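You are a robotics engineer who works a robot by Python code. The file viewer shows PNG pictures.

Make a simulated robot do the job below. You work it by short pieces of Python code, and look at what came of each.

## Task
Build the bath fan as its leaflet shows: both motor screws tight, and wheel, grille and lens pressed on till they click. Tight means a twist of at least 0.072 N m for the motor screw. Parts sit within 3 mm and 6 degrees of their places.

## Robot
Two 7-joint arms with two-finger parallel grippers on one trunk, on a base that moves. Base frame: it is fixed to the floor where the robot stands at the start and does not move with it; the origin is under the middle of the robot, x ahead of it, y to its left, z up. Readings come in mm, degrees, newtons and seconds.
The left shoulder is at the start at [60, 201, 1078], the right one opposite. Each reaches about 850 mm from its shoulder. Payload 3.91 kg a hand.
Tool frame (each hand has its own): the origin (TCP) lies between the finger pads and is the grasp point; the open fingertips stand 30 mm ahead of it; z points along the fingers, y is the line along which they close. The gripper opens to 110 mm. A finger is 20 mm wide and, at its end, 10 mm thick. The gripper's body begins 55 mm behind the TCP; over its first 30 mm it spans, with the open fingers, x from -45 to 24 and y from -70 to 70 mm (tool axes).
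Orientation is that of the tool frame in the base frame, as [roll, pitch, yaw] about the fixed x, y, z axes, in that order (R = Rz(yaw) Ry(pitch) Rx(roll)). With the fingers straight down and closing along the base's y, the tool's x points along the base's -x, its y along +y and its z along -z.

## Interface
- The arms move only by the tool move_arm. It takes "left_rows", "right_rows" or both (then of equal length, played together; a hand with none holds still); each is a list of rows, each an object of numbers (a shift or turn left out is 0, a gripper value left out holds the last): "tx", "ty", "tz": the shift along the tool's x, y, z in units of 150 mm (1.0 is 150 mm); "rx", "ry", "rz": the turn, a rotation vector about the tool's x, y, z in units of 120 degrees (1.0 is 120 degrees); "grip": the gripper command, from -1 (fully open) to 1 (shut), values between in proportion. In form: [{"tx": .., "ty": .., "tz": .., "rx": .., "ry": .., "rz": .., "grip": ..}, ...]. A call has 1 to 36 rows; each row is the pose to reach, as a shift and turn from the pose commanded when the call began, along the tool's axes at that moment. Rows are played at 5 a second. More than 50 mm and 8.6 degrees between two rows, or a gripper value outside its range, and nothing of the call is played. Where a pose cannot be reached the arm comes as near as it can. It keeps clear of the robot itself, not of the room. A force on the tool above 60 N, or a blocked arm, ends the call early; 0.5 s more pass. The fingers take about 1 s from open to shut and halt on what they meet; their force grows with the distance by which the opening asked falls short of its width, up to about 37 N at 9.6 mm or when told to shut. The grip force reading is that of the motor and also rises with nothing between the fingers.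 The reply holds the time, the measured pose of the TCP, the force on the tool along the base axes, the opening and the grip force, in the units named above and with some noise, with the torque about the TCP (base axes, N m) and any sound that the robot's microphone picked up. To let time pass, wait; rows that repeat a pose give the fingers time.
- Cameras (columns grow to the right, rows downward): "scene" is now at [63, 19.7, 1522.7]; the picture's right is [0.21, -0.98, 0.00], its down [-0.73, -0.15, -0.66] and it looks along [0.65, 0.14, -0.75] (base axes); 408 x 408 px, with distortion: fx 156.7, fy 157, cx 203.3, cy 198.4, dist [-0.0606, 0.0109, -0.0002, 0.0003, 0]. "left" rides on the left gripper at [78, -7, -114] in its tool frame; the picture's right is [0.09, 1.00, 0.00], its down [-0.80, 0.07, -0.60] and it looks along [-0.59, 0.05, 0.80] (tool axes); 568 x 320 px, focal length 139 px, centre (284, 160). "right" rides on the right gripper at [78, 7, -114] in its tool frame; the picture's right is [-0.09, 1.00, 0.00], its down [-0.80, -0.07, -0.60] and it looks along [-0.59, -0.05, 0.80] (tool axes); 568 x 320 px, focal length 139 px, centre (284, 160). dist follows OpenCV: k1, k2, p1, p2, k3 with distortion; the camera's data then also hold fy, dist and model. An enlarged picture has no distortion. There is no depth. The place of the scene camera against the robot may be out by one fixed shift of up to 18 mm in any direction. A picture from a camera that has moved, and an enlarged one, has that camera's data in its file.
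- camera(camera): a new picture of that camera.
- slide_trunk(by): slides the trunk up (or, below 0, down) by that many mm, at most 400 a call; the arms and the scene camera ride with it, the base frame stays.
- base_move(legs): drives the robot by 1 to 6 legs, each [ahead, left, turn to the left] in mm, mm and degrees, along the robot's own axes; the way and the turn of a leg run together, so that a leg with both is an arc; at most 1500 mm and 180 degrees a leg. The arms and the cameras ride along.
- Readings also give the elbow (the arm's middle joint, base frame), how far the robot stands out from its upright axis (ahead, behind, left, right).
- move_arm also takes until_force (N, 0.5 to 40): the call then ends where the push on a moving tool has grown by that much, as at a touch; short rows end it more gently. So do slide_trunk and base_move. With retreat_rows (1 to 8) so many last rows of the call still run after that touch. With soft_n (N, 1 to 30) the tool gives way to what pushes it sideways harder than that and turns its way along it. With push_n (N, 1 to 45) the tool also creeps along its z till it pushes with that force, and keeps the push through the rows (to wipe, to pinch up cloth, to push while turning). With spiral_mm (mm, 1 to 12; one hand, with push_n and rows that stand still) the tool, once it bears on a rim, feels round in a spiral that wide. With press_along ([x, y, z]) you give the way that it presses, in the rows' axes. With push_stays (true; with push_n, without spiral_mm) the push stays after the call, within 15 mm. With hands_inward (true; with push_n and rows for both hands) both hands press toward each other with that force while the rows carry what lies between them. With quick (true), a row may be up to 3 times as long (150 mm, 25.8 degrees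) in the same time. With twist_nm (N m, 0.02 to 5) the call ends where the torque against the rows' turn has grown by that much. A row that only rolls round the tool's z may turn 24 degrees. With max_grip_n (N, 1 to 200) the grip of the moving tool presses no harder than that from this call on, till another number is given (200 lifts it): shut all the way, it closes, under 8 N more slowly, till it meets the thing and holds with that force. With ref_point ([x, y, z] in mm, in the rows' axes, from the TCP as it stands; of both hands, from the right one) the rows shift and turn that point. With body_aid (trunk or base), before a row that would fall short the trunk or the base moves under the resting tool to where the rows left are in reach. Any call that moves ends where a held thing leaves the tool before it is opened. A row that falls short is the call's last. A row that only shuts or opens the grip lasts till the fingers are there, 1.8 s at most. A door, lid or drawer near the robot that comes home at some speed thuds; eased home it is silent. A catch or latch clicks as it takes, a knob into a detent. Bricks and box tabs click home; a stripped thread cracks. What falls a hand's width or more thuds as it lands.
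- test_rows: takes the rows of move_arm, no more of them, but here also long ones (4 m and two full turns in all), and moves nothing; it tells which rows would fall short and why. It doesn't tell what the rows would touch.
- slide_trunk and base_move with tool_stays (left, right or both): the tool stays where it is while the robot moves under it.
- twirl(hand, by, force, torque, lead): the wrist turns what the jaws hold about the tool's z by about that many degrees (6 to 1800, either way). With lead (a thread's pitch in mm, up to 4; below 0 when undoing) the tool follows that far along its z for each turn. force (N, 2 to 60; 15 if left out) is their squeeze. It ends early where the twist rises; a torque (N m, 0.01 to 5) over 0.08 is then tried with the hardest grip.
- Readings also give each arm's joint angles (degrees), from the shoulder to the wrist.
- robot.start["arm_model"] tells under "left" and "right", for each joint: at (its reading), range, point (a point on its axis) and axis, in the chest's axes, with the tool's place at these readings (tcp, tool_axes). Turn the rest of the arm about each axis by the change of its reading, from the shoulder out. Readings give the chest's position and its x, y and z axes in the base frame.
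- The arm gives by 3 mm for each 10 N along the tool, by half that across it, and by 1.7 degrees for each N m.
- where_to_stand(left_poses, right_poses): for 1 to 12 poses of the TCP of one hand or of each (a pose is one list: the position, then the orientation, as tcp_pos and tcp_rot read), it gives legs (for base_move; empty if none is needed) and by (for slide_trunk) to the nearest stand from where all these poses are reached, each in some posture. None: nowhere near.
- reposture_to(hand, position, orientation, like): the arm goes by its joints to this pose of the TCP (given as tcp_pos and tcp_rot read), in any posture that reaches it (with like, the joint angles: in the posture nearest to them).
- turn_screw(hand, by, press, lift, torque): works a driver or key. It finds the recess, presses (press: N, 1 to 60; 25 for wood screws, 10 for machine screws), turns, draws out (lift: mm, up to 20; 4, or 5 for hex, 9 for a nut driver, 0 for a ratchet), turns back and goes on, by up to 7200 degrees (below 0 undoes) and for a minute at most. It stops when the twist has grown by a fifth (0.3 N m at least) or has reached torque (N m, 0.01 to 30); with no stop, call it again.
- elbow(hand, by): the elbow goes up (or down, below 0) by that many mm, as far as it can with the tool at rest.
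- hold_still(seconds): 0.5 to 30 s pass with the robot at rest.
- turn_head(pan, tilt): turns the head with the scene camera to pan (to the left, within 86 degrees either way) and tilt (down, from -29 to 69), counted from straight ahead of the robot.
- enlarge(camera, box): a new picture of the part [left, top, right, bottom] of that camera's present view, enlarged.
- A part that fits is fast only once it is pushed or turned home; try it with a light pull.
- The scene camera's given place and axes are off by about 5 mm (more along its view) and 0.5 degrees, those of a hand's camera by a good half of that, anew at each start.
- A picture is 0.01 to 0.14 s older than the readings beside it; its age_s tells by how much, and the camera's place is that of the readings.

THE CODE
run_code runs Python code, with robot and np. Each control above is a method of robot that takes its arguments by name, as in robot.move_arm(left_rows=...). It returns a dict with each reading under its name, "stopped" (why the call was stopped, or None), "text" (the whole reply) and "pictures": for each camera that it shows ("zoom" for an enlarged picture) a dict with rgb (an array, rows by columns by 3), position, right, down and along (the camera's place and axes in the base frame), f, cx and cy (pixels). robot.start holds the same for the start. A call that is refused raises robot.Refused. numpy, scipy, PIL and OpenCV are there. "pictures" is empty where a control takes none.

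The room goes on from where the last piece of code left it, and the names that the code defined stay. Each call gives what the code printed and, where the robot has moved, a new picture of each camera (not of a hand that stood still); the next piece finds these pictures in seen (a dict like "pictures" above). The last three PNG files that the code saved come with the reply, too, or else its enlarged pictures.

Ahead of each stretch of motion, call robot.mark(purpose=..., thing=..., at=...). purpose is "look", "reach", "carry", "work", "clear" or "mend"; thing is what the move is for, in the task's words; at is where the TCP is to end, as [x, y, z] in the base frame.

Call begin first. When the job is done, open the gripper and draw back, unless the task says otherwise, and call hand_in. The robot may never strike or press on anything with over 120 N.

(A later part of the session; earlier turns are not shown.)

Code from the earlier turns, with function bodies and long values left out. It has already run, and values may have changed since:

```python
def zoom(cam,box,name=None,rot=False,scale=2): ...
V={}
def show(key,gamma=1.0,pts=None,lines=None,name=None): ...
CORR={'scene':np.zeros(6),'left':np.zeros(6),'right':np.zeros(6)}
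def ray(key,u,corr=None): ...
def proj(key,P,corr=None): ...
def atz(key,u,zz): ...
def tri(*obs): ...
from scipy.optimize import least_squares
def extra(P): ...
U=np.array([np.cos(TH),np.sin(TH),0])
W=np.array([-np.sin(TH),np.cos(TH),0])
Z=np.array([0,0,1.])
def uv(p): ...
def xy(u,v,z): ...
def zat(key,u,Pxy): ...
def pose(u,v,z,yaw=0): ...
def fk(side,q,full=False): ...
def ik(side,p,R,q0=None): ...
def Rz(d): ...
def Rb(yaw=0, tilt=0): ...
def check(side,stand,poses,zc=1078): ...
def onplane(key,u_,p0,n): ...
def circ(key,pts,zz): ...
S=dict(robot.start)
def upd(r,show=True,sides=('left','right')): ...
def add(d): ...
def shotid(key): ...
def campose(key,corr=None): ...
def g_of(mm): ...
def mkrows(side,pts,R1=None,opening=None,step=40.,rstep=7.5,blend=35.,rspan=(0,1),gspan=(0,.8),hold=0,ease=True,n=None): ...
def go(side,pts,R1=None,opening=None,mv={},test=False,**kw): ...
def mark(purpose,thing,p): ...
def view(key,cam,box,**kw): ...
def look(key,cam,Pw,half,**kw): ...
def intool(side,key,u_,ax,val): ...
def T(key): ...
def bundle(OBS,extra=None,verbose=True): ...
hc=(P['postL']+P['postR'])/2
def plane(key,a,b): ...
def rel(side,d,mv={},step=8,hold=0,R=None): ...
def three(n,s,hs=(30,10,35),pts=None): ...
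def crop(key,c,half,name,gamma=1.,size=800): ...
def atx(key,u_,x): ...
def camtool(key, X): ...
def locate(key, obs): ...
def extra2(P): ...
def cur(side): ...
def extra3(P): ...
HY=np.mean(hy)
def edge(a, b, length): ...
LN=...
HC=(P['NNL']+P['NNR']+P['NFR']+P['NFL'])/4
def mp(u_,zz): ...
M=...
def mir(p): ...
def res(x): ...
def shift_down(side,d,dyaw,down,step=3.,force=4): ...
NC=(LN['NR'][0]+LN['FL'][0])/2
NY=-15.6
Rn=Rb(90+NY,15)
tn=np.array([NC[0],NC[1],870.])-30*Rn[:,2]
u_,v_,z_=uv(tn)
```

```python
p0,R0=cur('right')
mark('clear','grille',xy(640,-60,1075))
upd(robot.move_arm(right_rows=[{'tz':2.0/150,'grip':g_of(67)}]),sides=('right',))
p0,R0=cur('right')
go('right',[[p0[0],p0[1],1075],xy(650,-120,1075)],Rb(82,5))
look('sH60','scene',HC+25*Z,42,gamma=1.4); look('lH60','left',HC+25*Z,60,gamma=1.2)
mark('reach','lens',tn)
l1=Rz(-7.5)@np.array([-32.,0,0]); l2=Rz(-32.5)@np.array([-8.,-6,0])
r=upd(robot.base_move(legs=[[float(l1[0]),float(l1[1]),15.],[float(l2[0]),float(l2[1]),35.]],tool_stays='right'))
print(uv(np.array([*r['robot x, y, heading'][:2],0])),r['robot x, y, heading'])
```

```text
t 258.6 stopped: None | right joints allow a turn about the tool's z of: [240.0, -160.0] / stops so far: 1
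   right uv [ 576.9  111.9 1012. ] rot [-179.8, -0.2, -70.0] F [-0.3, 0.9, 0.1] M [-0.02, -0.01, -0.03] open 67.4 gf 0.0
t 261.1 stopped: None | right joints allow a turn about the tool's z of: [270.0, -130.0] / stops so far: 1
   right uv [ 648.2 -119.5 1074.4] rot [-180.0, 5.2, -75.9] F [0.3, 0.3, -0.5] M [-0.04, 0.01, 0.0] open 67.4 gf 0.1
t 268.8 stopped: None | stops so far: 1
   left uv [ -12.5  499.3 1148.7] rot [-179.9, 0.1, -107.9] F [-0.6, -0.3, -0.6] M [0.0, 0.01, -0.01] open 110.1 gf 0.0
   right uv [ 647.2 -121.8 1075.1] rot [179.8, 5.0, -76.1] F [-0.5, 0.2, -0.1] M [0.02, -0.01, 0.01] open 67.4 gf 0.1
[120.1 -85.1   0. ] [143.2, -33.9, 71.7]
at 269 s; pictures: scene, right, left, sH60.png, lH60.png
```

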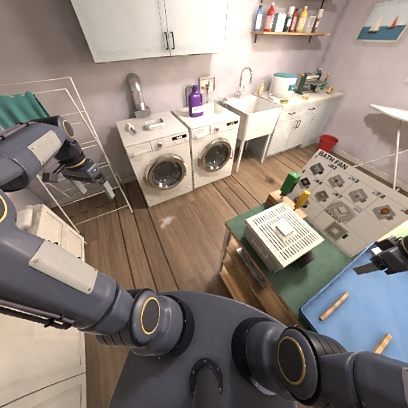

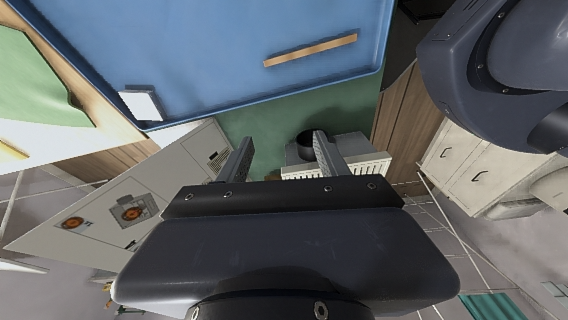

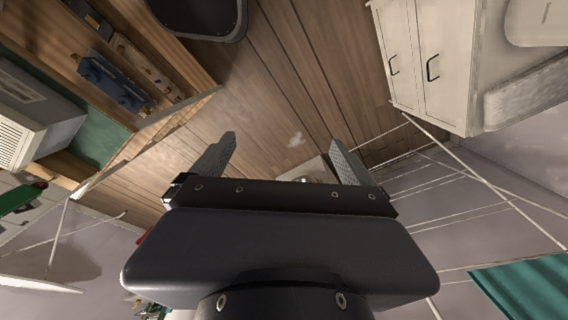

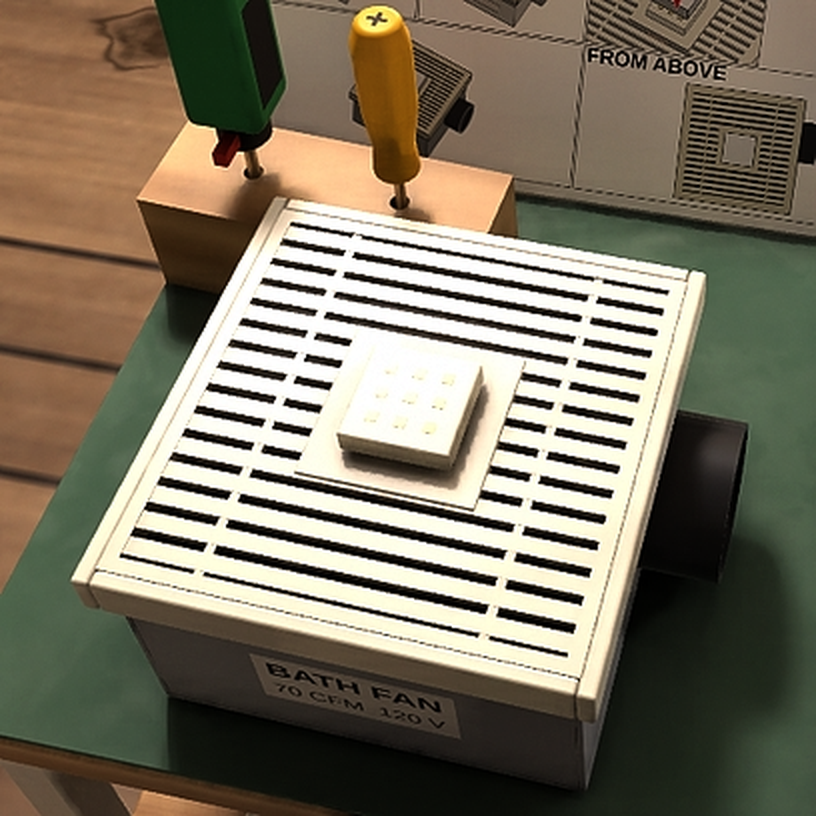

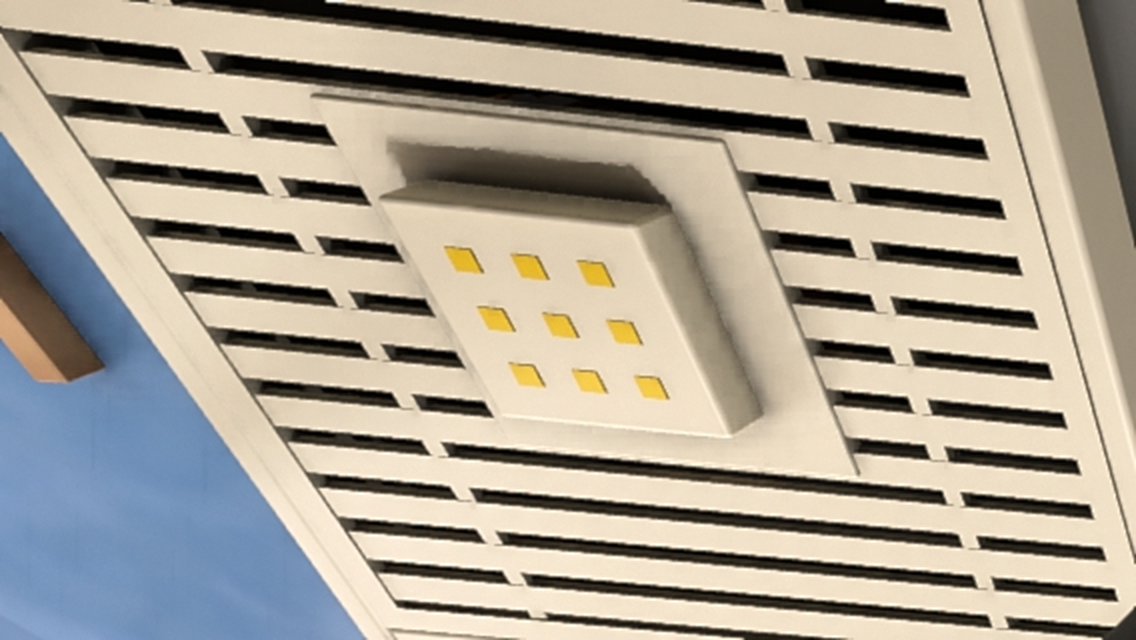

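```python
look('rN61','right',NC,40,save=False); show('rN61',pts=[LN[k][0] for k in LN])
pre=tn-40*Rn[:,2]
go('right',[xy(830,-225,1010),pre],Rn,rspan=(0,.6),hold=1,test=True)
go('right',[xy(830,-225,1010),pre],Rn,rspan=(0,.6),hold=1,blend=60)
view('rN62','right',[215,85,355,175]); view('sN62','scene',[340,190,408,290])
```

```text
12 every row is in reach
t 272.0 stopped: None | right joints allow a turn about the tool's z of: [270.0, -90.0] / stops so far: 1
   right uv [ 936.3 -179.7  937.2] rot [179.9, 15.0, -83.6] F [0.1, 0.0, 0.1] M [0.01, -0.01, 0.03] open 67.4 gf 0.1
at 272 s; pictures: scene, right, rN61.png, rN62.png, sN62.png
```

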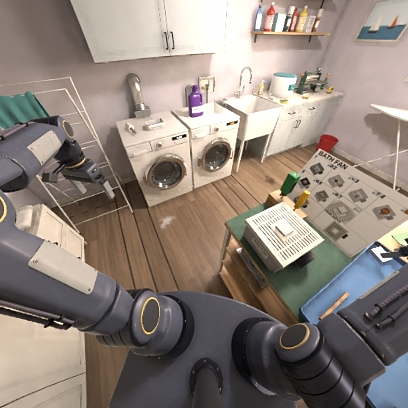

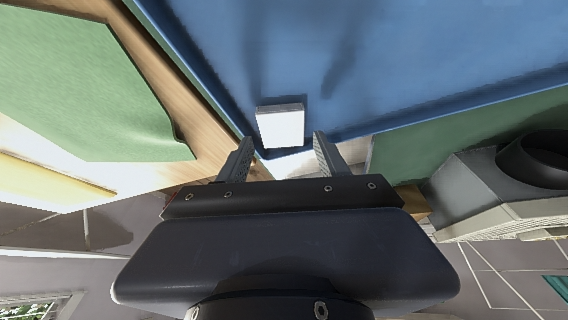

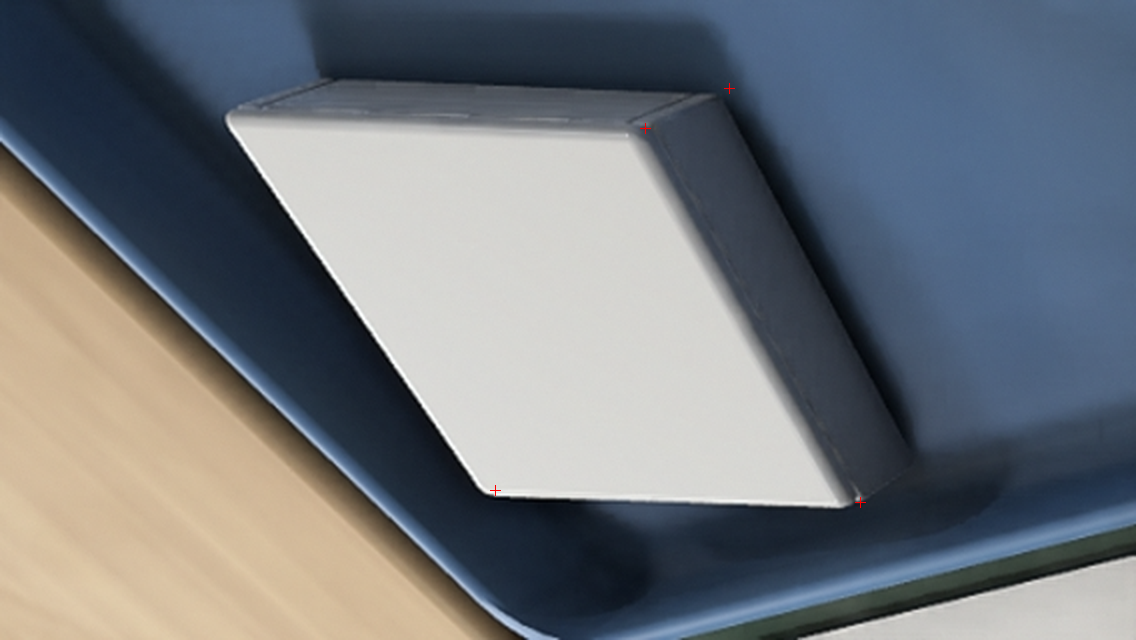

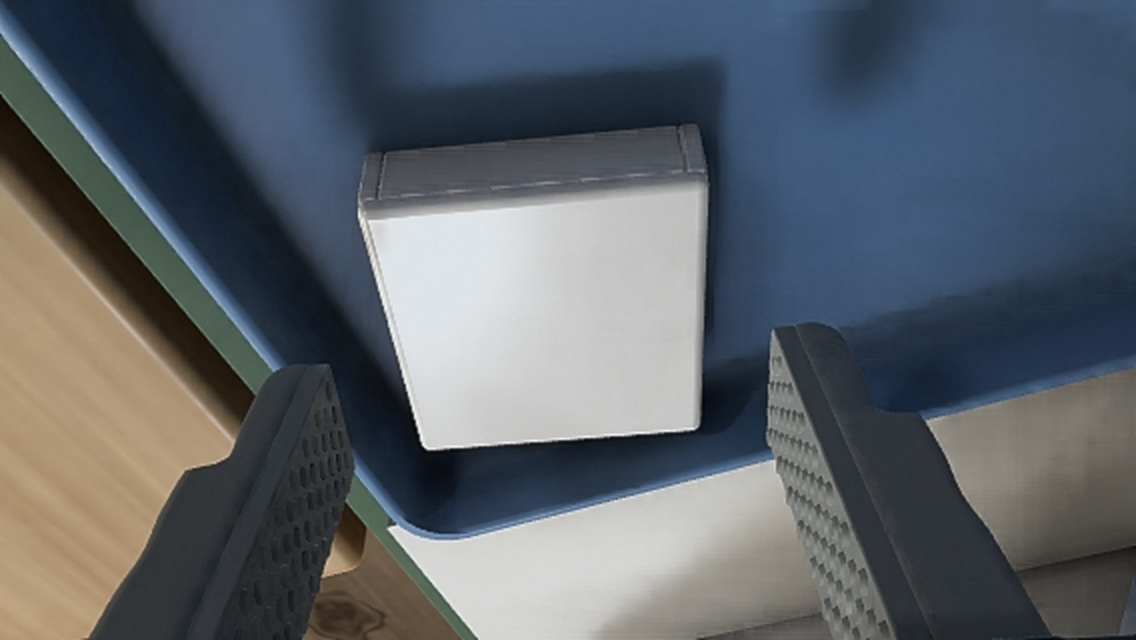

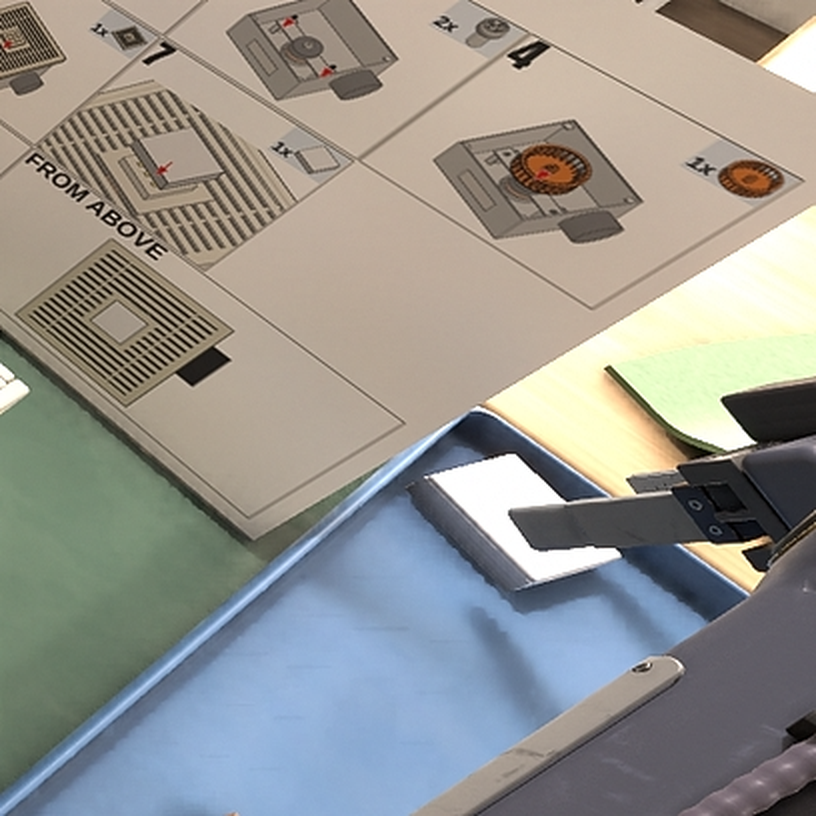

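```python
Q={'NL':[('rN53',(893,229)),('sN53',(239,455)),('rN61',(848,509)),('rN62',(700,430))],'NR':[('rN53',(484,211)),('sN53',(512,541)),('rN61',(633,131)),('rN62',(708,186))],
'FL':[('rN53',(659,539)),('sN53',(326,288)),('rN61',(482,496)),('rN62',(422,451))],'FR':[('sN53',(590,371)),('rN61',(222,119)),('rN62',(357,217))],'bNR':[('rN53',(412,141)),('rN61',(720,94)),('rN62',(697,123))]}
for k in Q: x,e=tri(*Q[k]); print(k,uv(x),e,uv(atz('rN62',Q[k][-1][1],880.7)))
C4=[atz('rN62',Q[k][-1][1],880.7) for k in ('NL','NR','FR','FL')]; print([round(np.linalg.norm(C4[i]-C4[i-1]),1) for i in range(4)])
NC=np.mean(C4,0); e=uv(C4[2]-C4[1]+C4[3]-C4[0]); NY=np.degrees(np.arctan2(e[1],e[0])); print(uv(NC),NY,camtool('rN62',NC))
print('rim inner',uv(atz('rN62',(282,365),882.5)),uv(atz('rN62',(398,517),882.5)),'floor',uv(atz('rN62',(330,330),865)))
p0,R0=cur('right'); print(uv(p0),R0.T@(NC-p0))
```

```text
NL [ 922.1 -130.   880.8] [0.4, 0.9, 1.8, 1.6] [ 921.  -131.5  880.7]
NR [ 906.7 -185.1  881.9] [0.3, 0.8, 1.1, 0.7] [ 906.1 -184.7  880.7]
FL [ 977.1 -145.5  881.1] [0.3, 0.7, 1.7, 1.5] [ 975.9 -146.8  880.7]
FR [ 960.8 -200.1  882.2] [0.7, 1.3, 0.8] [ 960.9 -200.   880.7]
bNR [ 905.9 -185.8  865.2] [0.4, 1.0, 0.9] [ 905.1 -195.6  880.7]
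[np.float64(57.1), np.float64(55.2), np.float64(56.9), np.float64(55.3)]
[ 941.  -165.8  880.7] -15.584990617694592 [-0.6 -1.4 55.4]
rim inner [ 988.5 -178.6  882.5] [ 989.3 -131.6  882.5] floor [ 985.6 -170.7  865. ]
[ 935.9 -179.7  935.6] [-0.1 -1.2 56.9]
at 272 s; pictures: none, as the robot has not moved
```

```python
go('right',[p0+R0@np.array([1.0,0,37.5])],None,step=12)
if np.linalg.norm(S['right_force'])<3:
    upd(robot.move_arm(right_rows=[{'ty':-0.8/150,'grip':1}],max_grip_n=25),sides=('right',))
NPICK=cur('right'); print(uv(NPICK[0]))
view('rN63','right',[215,85,355,175]); view('sN63','scene',[355,230,408,280])
```

```text
t 273.5 stopped: None | right joints allow a turn about the tool's z of: [270.0, -90.0] / stops so far: 1
   right uv [ 939.5 -173.2  900.8] rot [179.9, 15.0, -83.6] F [-1.1, 0.4, -0.7] M [0.03, -0.01, 0.05] open 67.4 gf 0.0
t 274.9 stopped: None | right joints allow a turn about the tool's z of: [270.0, -90.0] / stops so far: 1
   right uv [ 940.7 -173.2  900.4] rot [179.7, 14.9, -83.6] F [0.6, -0.3, -0.3] M [-0.02, -0.02, 0.02] open 57.4 gf 21.2
[ 941.1 -173.2  899.8]
at 275 s; pictures: scene, right, rN63.png, sN63.png
```

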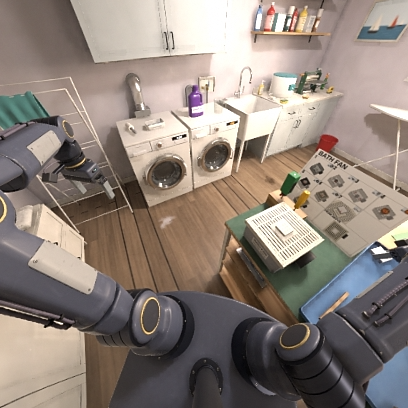

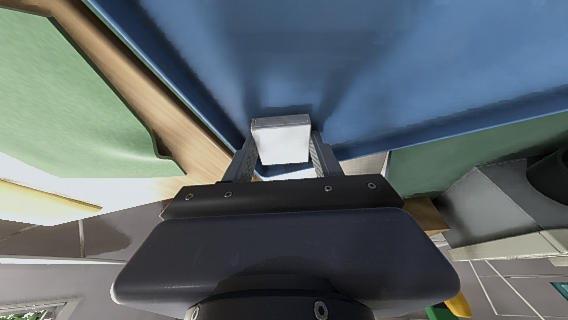

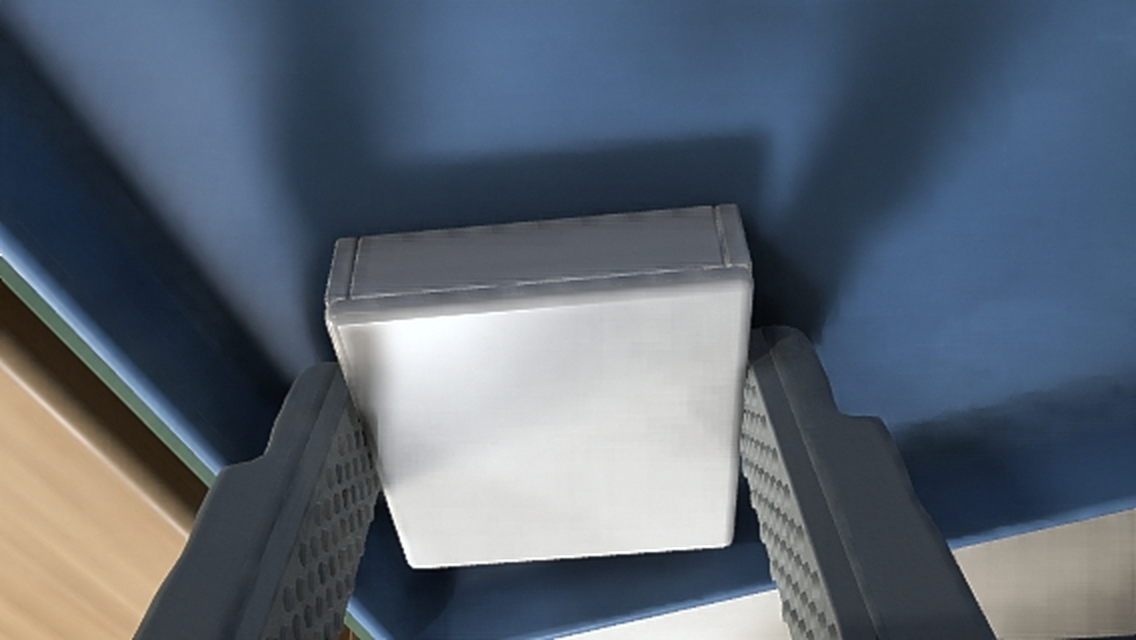

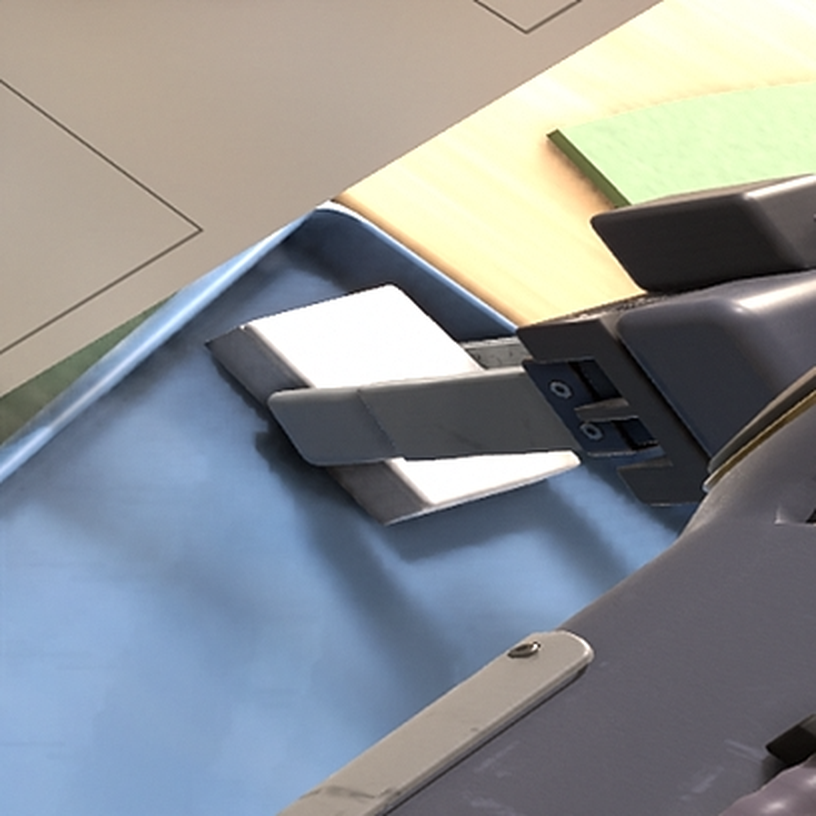

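```python
def fitbox(key,obs,x0):
    def rr(x):
        R=Rz(22+x[3]); t=xy(*x[:3]); r=[]
        for k_,m,u_ in obs:
            p,d=ray(k_,u_); e=R@np.array(m,float)+t-p; r+=list(e-d*(e@d))
        return np.array(r)
    s=least_squares(rr,x0); return s.x,np.linalg.norm(s.fun.reshape(-1,3),axis=1)
k='rN63'; hw=28.9
LOB=[((hw,-hw,0),(334,239)),((-hw,-hw,0),(738,203)),((hw,-hw,14),(324,304)),((-hw,-hw,14),(753,263)),((hw-.5,hw-.5,16),(410,570)),((-hw+.5,hw-.5,16),(734,547))]
x,e=fitbox(k,[(k,)+o for o in LOB],[941,-166,865,-15]); print(x,e)
LB=camtool(k,xy(*x[:3])); print(LB)
p0,R0=cur('right'); Rp_=Rz(HY-x[3])@R0
BOSS=np.array([HC[0],HC[1],991.5]); tl=BOSS+12*Z-Rp_@LB; print(uv(tl))
pts=[p0-55*R0[:,2],xy(790,-215,1040),[tl[0],tl[1],1075],tl]
go('right',pts,Rp_,rspan=(.25,.8),hold=1,step=35,blend=50,test=True)
mark('carry','lens',tl-24*Z)
go('right',pts,Rp_,rspan=(.25,.8),hold=1,step=35,blend=50)
view('rN64','right',[215,85,355,175],gamma=1.3); look('sN64','scene',BOSS+10*Z,18,gamma=1.6); view('rN64w','right',[100,0,470,185],gamma=1.3)
```

```text
[ 943.  -166.4  865.5  -15.4] [0.3 0.3 0.5 0.3 0.3 0.3]
[ 2.   0.2 34.3]
[ 575.3  107.9 1037.1]
21 every row is in reach
t 279.5 stopped: None | right joints allow a turn about the tool's z of: [270.0, -140.0] / stops so far: 1
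   right uv [ 572.7  108.9 1036.2] rot [-180.0, 15.2, -69.5] F [0.2, 0.3, 0.2] M [0.02, -0.01, 0.0] open 57.2 gf 21.0
at 280 s; pictures: scene, right, rN64.png, sN64.png, rN64w.png
```

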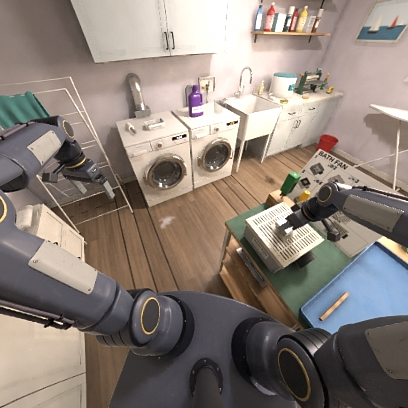

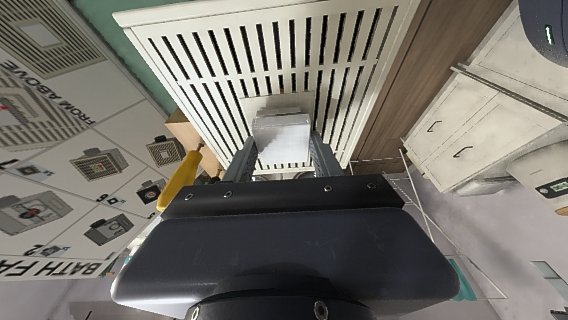

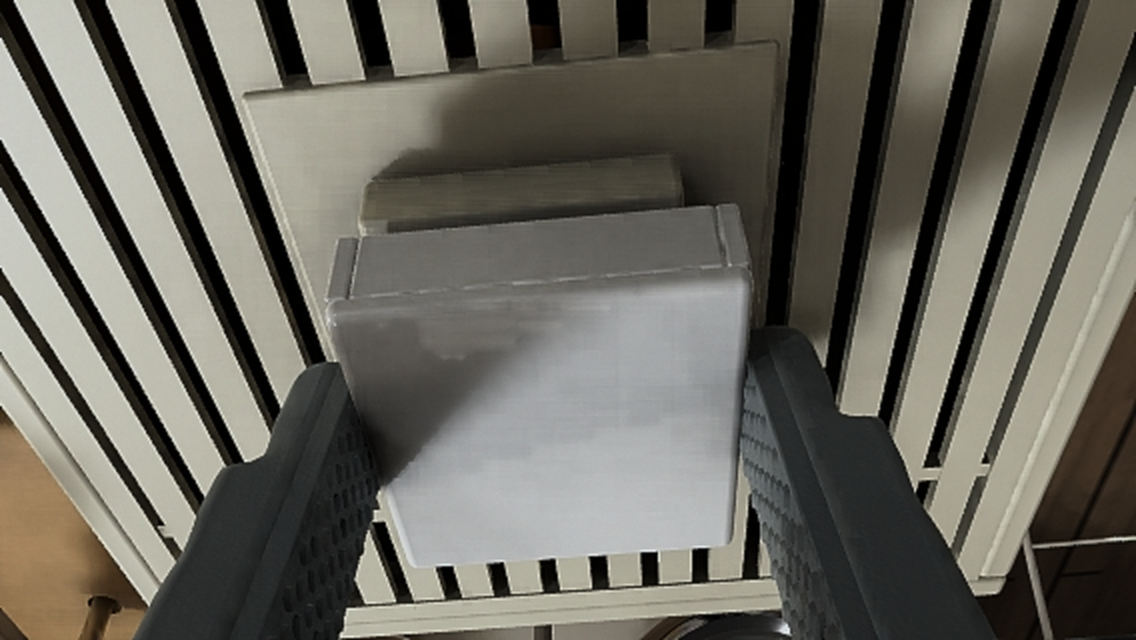

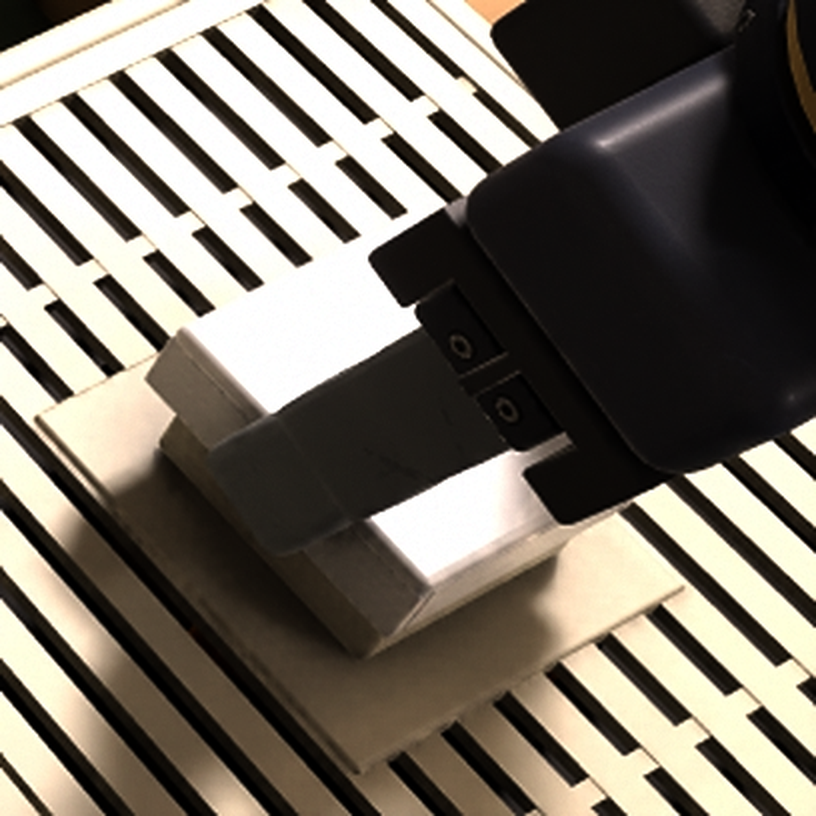

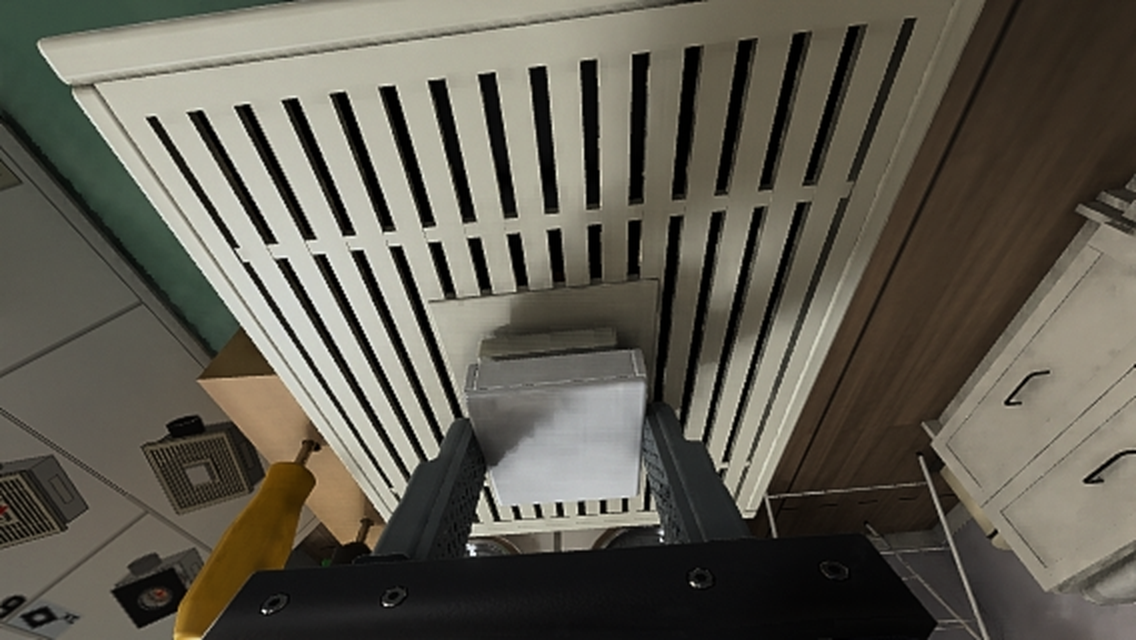

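```python
GR=[('rN64w',M['cNR'],(36,41)),('rN64w',M['iR'],(94,86)),('rN64w',M['tR'],(150,118)),('rN64w',M['tL'],(912,18)),('rN64w',M['bR'],(240,255)),('rN64w',M['bL'],(845,189)),('rN64',M['pR'],(244,96)),('rN64',M['pL'],(779,41)),('rN64',mir(M['iL']),(981,580)),('rN64',mir(M['bL']),(985,470))]
GS=[('sN64',mir(M['pL']),(35,417)),('sN64',M['pL'],(362,768)),('sN64',M['pR'],(687,588))]
LR=[('rN64',)+o for o in LOB]; LS=[('sN64',(-hw+.5,hw-.5,16),(183,329)),('sN64',(-hw+.5,-hw+.5,16),(430,588)),('sN64',(-hw,hw,0),(145,379))]
xg,e=fitbox(0,GR,[575,115,991,89]); print('grille r',xg,e); xl,e=fitbox(0,LR,[575,115,1003,-1]); print('lens r',xl,e); print(xg-xl)
bo=[('rN64',(25,-25,-8.5),(365,182)),('rN64',(-25,-25,-8.5),(677,153)),('rN64',(25,-25,-.5),(358,221))]
print('boss',fitbox(0,bo,[575,115,991,-1]))
locate('sN64',[(Rz(22+xg[3])@m+xy(*xg[:3]),u_) for _,m,u_ in GS]) if False else None
p,Rc=campose('sN64'); offs=[]
for _,m,u_ in GS:
    X=Rz(22+xg[3])@m+xy(*xg[:3]); d=ray('sN64',u_)[1]; e=X-p; offs.append(e-d*(e@d))
print(np.array(offs)); CORR[V['sN64']['shot']]=np.r_[V['sN64']['R'].T@np.mean(offs,0),0,0,0]
xl2,e=fitbox(0,LR+LS,[575,115,1003,-1]); print('lens both',xl2,e,xg-xl2)
```

```text
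grille r [574.1 114.9 990.1  88.4] [0.6 0.5 0.4 0.4 0.8 1.1 0.2 0.5 1.2 0.3]
lens r [ 571.3  115.  1000.4   -1.6] [0.3 0.3 0.5 0.4 0.4 0.4]
[  2.8  -0.1 -10.3  90. ]
boss (array([573.7, 115.4, 987.8,  -0.8]), array([0.8, 0.1, 0.7]))
[[-1.6  4.6  1.7]
 [-2.3  4.8  0.6]
 [-2.   5.3  1. ]]
lens both [571.3 115.8 999.5  -1.6] [0.5 0.3 0.1 0.4 0.7 0.6 0.2 0.1 0.6] [ 2.8 -1.  -9.4 90. ]
at 280 s; pictures: none, as the robot has not moved
```

```python
shift_down('right',2.7*U-0.4*W-2*Z,0,27,step=3,force=6)
view('rN65','right',[215,85,355,175],gamma=1.1); look('sN65','scene',BOSS+10*Z,18,gamma=1.6); view('rN65w','right',[100,0,470,185],gamma=1.3)
```

```text
t 281.3 stopped: stopped in row 6 (right hand): the force on the tool changed by as much as was asked; the commanded pose now lies on the row's line, as far along as the tool got | right joints allow a turn about the tool's z of: [270.0, -140.0] / stops so far: 1 / stopped in row 6 (right hand): the force on the tool changed by as much as was asked; the commanded pose now lies on the row's line, as far along as the tool got
   right uv [ 576.2  106.8 1024.4] rot [179.8, 14.8, -69.6] F [0.5, -1.5, -1.2] M [-0.06, -0.02, 0.04] open 57.2 gf 20.4
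at 281 s; pictures: scene, right, rN65.png, sN65.png, rN65w.png
```

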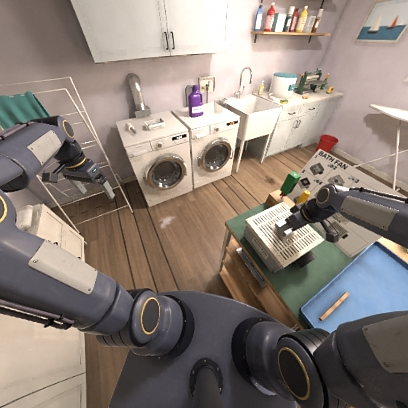

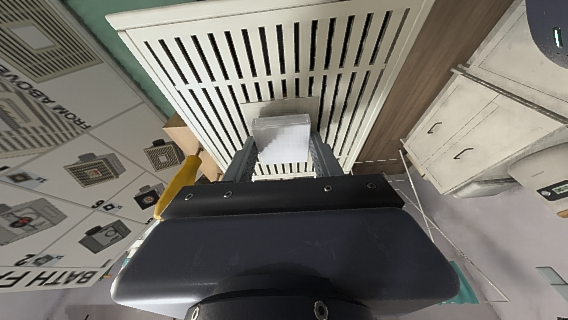

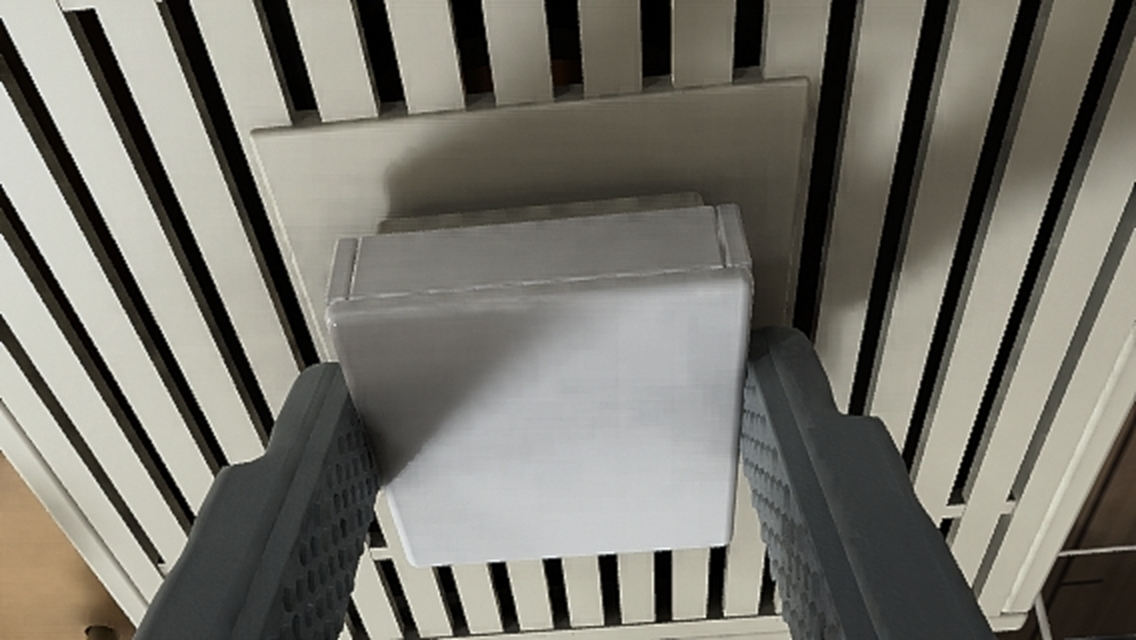

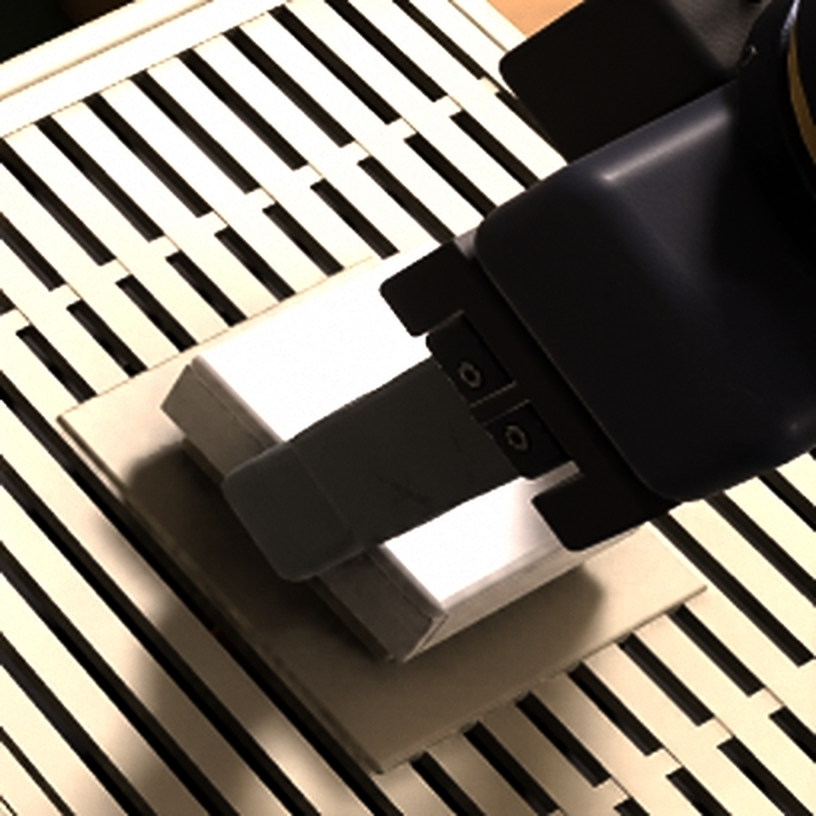

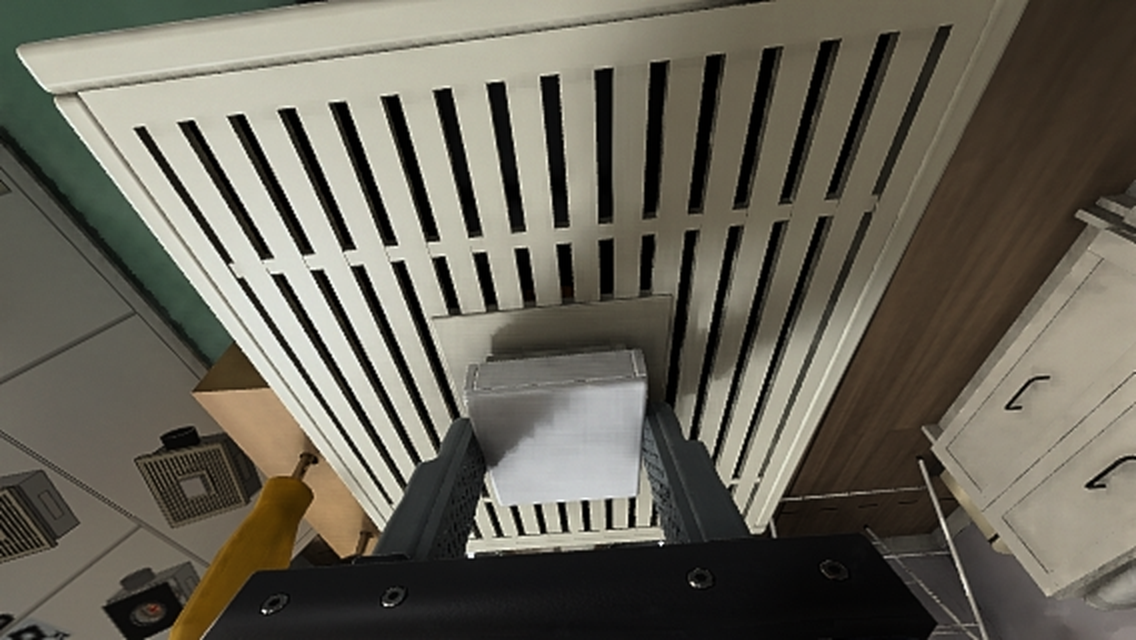

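```python
GR=[('rN65w',M['cNR'],(15,47)),('rN65w',M['iR'],(77,94)),('rN65w',M['tR'],(139,128)),('rN65w',M['tL'],(948,26)),('rN65w',M['bR'],(235,271)),('rN65w',M['bL'],(873,204)),('rN65',M['pR'],(251,133)),('rN65',M['pL'],(809,77)),('rN65',mir(M['iL']),(1006,615)),('rN65',mir(M['bL']),(1013,507))]
GS=[('sN65',mir(M['pL']),(58,417)),('sN65',M['pL'],(384,769)),('sN65',M['pR'],(707,589))]
LR=[('rN65',)+o for o in LOB]; LS=[('sN65',(-hw+.5,hw-.5,16),(196,356)),('sN65',(-hw+.5,-hw+.5,16),(442,613)),('sN65',(-hw,hw,0),(160,407)),('sN65',(-hw,-hw,0),(402,663))]
xg,e=fitbox(0,GR,[575,115,991,89]); print('grille r',xg,e); xl,e=fitbox(0,LR,[575,115,1003,-1]); print('lens r',xl,e); print(xg-xl)
p,Rc=campose('sN65'); offs=[]
for _,m,u_ in GS:
    X=Rz(22+xg[3])@m+xy(*xg[:3]); d=ray('sN65',u_)[1]; e=X-p; offs.append(e-d*(e@d))
print(np.array(offs)); CORR[V['sN65']['shot']]=np.r_[V['sN65']['R'].T@np.mean(offs,0),0,0,0]
xl2,e=fitbox(0,LR+LS,[575,115,1003,-1]); print('lens both',xl2,e,xg-xl2)
print(uv(np.array(S['right_force'])))
```

```text
grille r [574.5 114.1 991.3  88.5] [0.5 0.7 0.3 0.6 0.7 0.8 0.3 0.6 0.9 0.6]
lens r [574.5 114.  990.9  -1.4] [0.3 0.3 0.5 0.2 0.3 0.3]
[-0.   0.1  0.3 90. ]
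[[-0.7  4.3  2. ]
 [-1.1  4.5  1.2]
 [-0.6  5.1  1.9]]
lens both [574.5 114.7 990.1  -1.4] [0.5 0.3 0.2 0.3 0.7 0.5 0.5 0.2 0.6 0.3] [ 0.  -0.6  1.2 90. ]
[-0.1 -1.6 -1.2]
at 281 s; pictures: none, as the robot has not moved
```

```python
mark('work','lens',cur('right')[0]-11*Z)
shift_down('right',-0.7*W,0,20,step=2.5,force=14)
view('rN66','right',[215,85,355,175],gamma=1.1); look('sN66','scene',BOSS+10*Z,18,gamma=1.6)
```

```text
t 283.5 stopped: stopped in row 9 (right hand): the force on the tool changed by as much as was asked; the commanded pose now lies on the row's line, as far along as the tool got | right joints allow a turn about the tool's z of: [270.0, -140.0] / heard: snap / stops so far: 1 / stopped in row 9 (right hand): the force on the tool changed by as much as was asked; the commanded pose now lies on the row's line, as far along as the tool got
   right uv [ 576.   106.5 1016.7] rot [179.9, 14.9, -69.6] F [0.0, -4.3, 2.0] M [0.08, -0.04, 0.08] open 57.2 gf 20.8
at 284 s; pictures: scene, right, rN66.png, sN66.png
```

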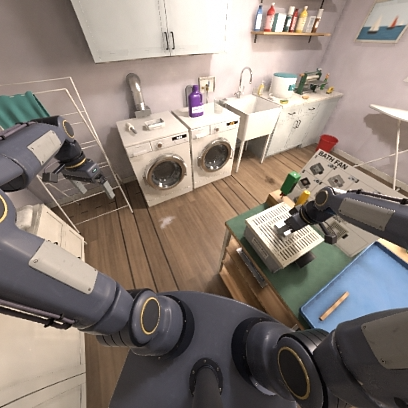

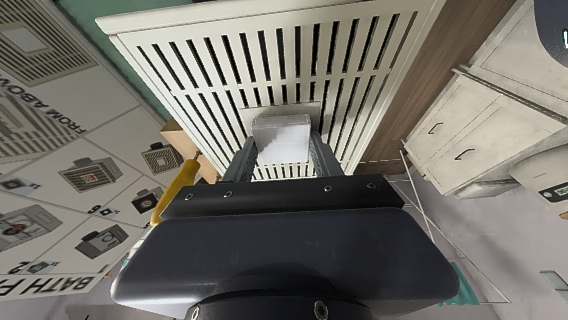

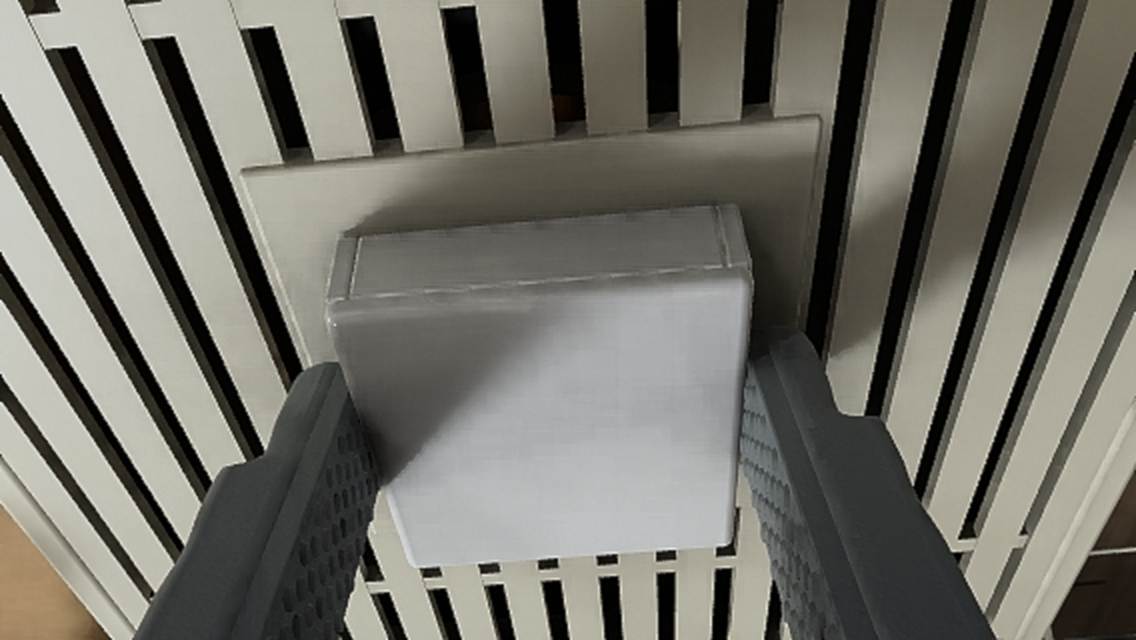

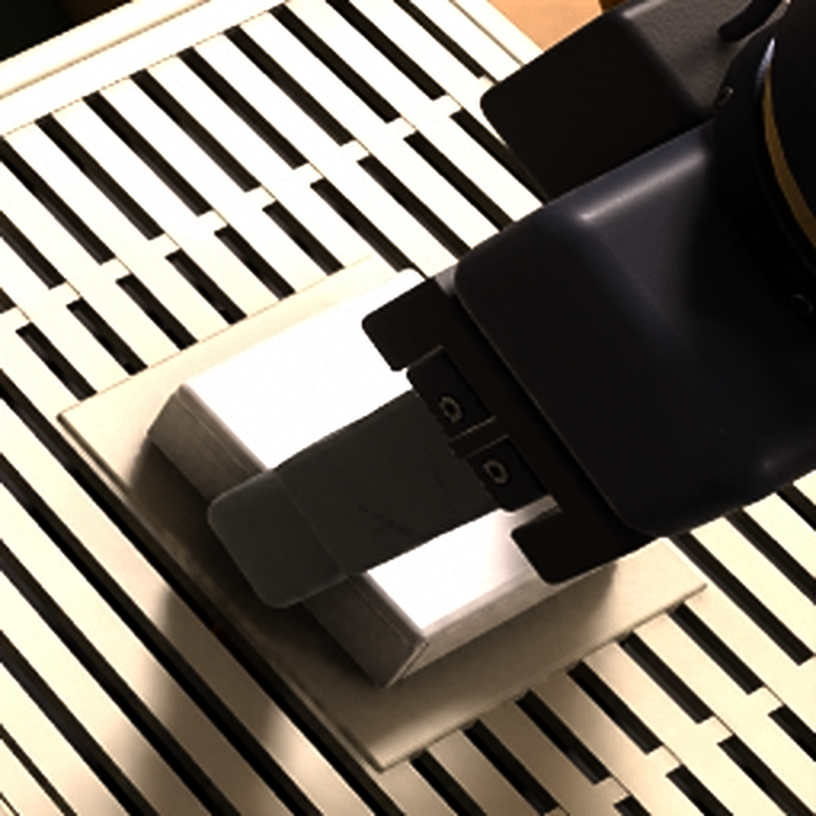

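```python
p0,R0=cur('right'); t=R0.T@(2.6*Z-0.6*W-0.2*U)/150
row=dict(tx=float(t[0]),ty=float(t[1]),tz=float(t[2]))
upd(robot.move_arm(right_rows=[row]*4),sides=('right',))
view('rN67','right',[215,85,355,175],gamma=1.1)
```

```text
t 284.4 stopped: None | right joints allow a turn about the tool's z of: [270.0, -140.0] / stops so far: 1
   right uv [ 576.   106.5 1016.7] rot [179.9, 14.9, -69.6] F [0.4, -2.9, -5.2] M [0.13, -0.06, 0.0] open 57.2 gf 21.1
at 284 s; pictures: scene, rN67.png
```

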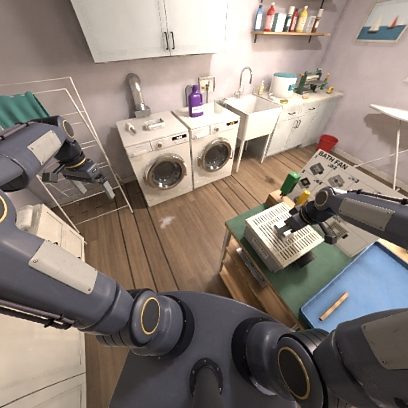

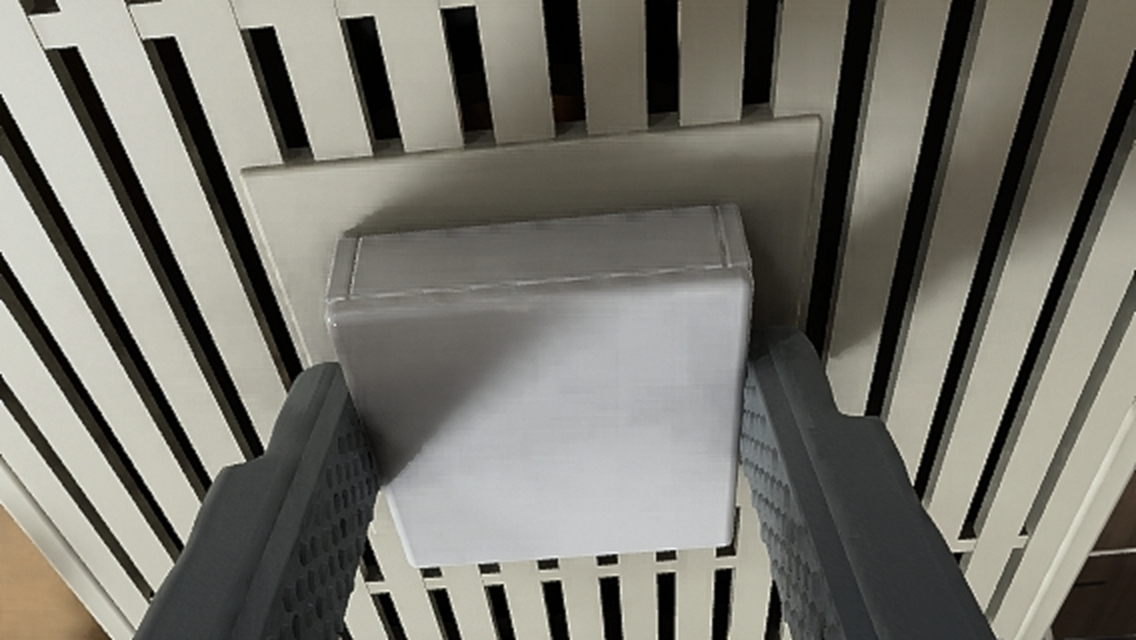

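```python
p0,R0=cur('right'); end=xy(600,-70,1140)
mark('clear','lens',end)
upd(robot.move_arm(right_rows=[{'grip':-1}],max_grip_n=200),sides=('right',))
p0,R0=cur('right')
go('right',[p0-80*R0[:,2],end],None)
look('sF','scene',HC+20*Z,55,gamma=1.3); look('rF','right',HC+20*Z,110,gamma=1.1); look('sF2','scene',BOSS+5*Z,18,gamma=1.6)
```

```text
t 287.1 stopped: None | right joints allow a turn about the tool's z of: [270.0, -140.0] / stops so far: 1
   right uv [ 575.3  105.8 1015.7] rot [179.9, 14.9, -69.6] F [-0.3, 0.1, -0.2] M [0.0, -0.02, 0.03] open 109.6 gf 0.0
t 289.2 stopped: None | right joints allow a turn about the tool's z of: [240.0, -170.0] / stops so far: 1
   right uv [ 601.   -69.6 1144.4] rot [179.9, 14.9, -69.5] F [0.2, 1.2, 0.4] M [0.03, -0.05, 0.03] open 109.6 gf 0.1
at 289 s; pictures: scene, right, sF.png, rF.png, sF2.png
```

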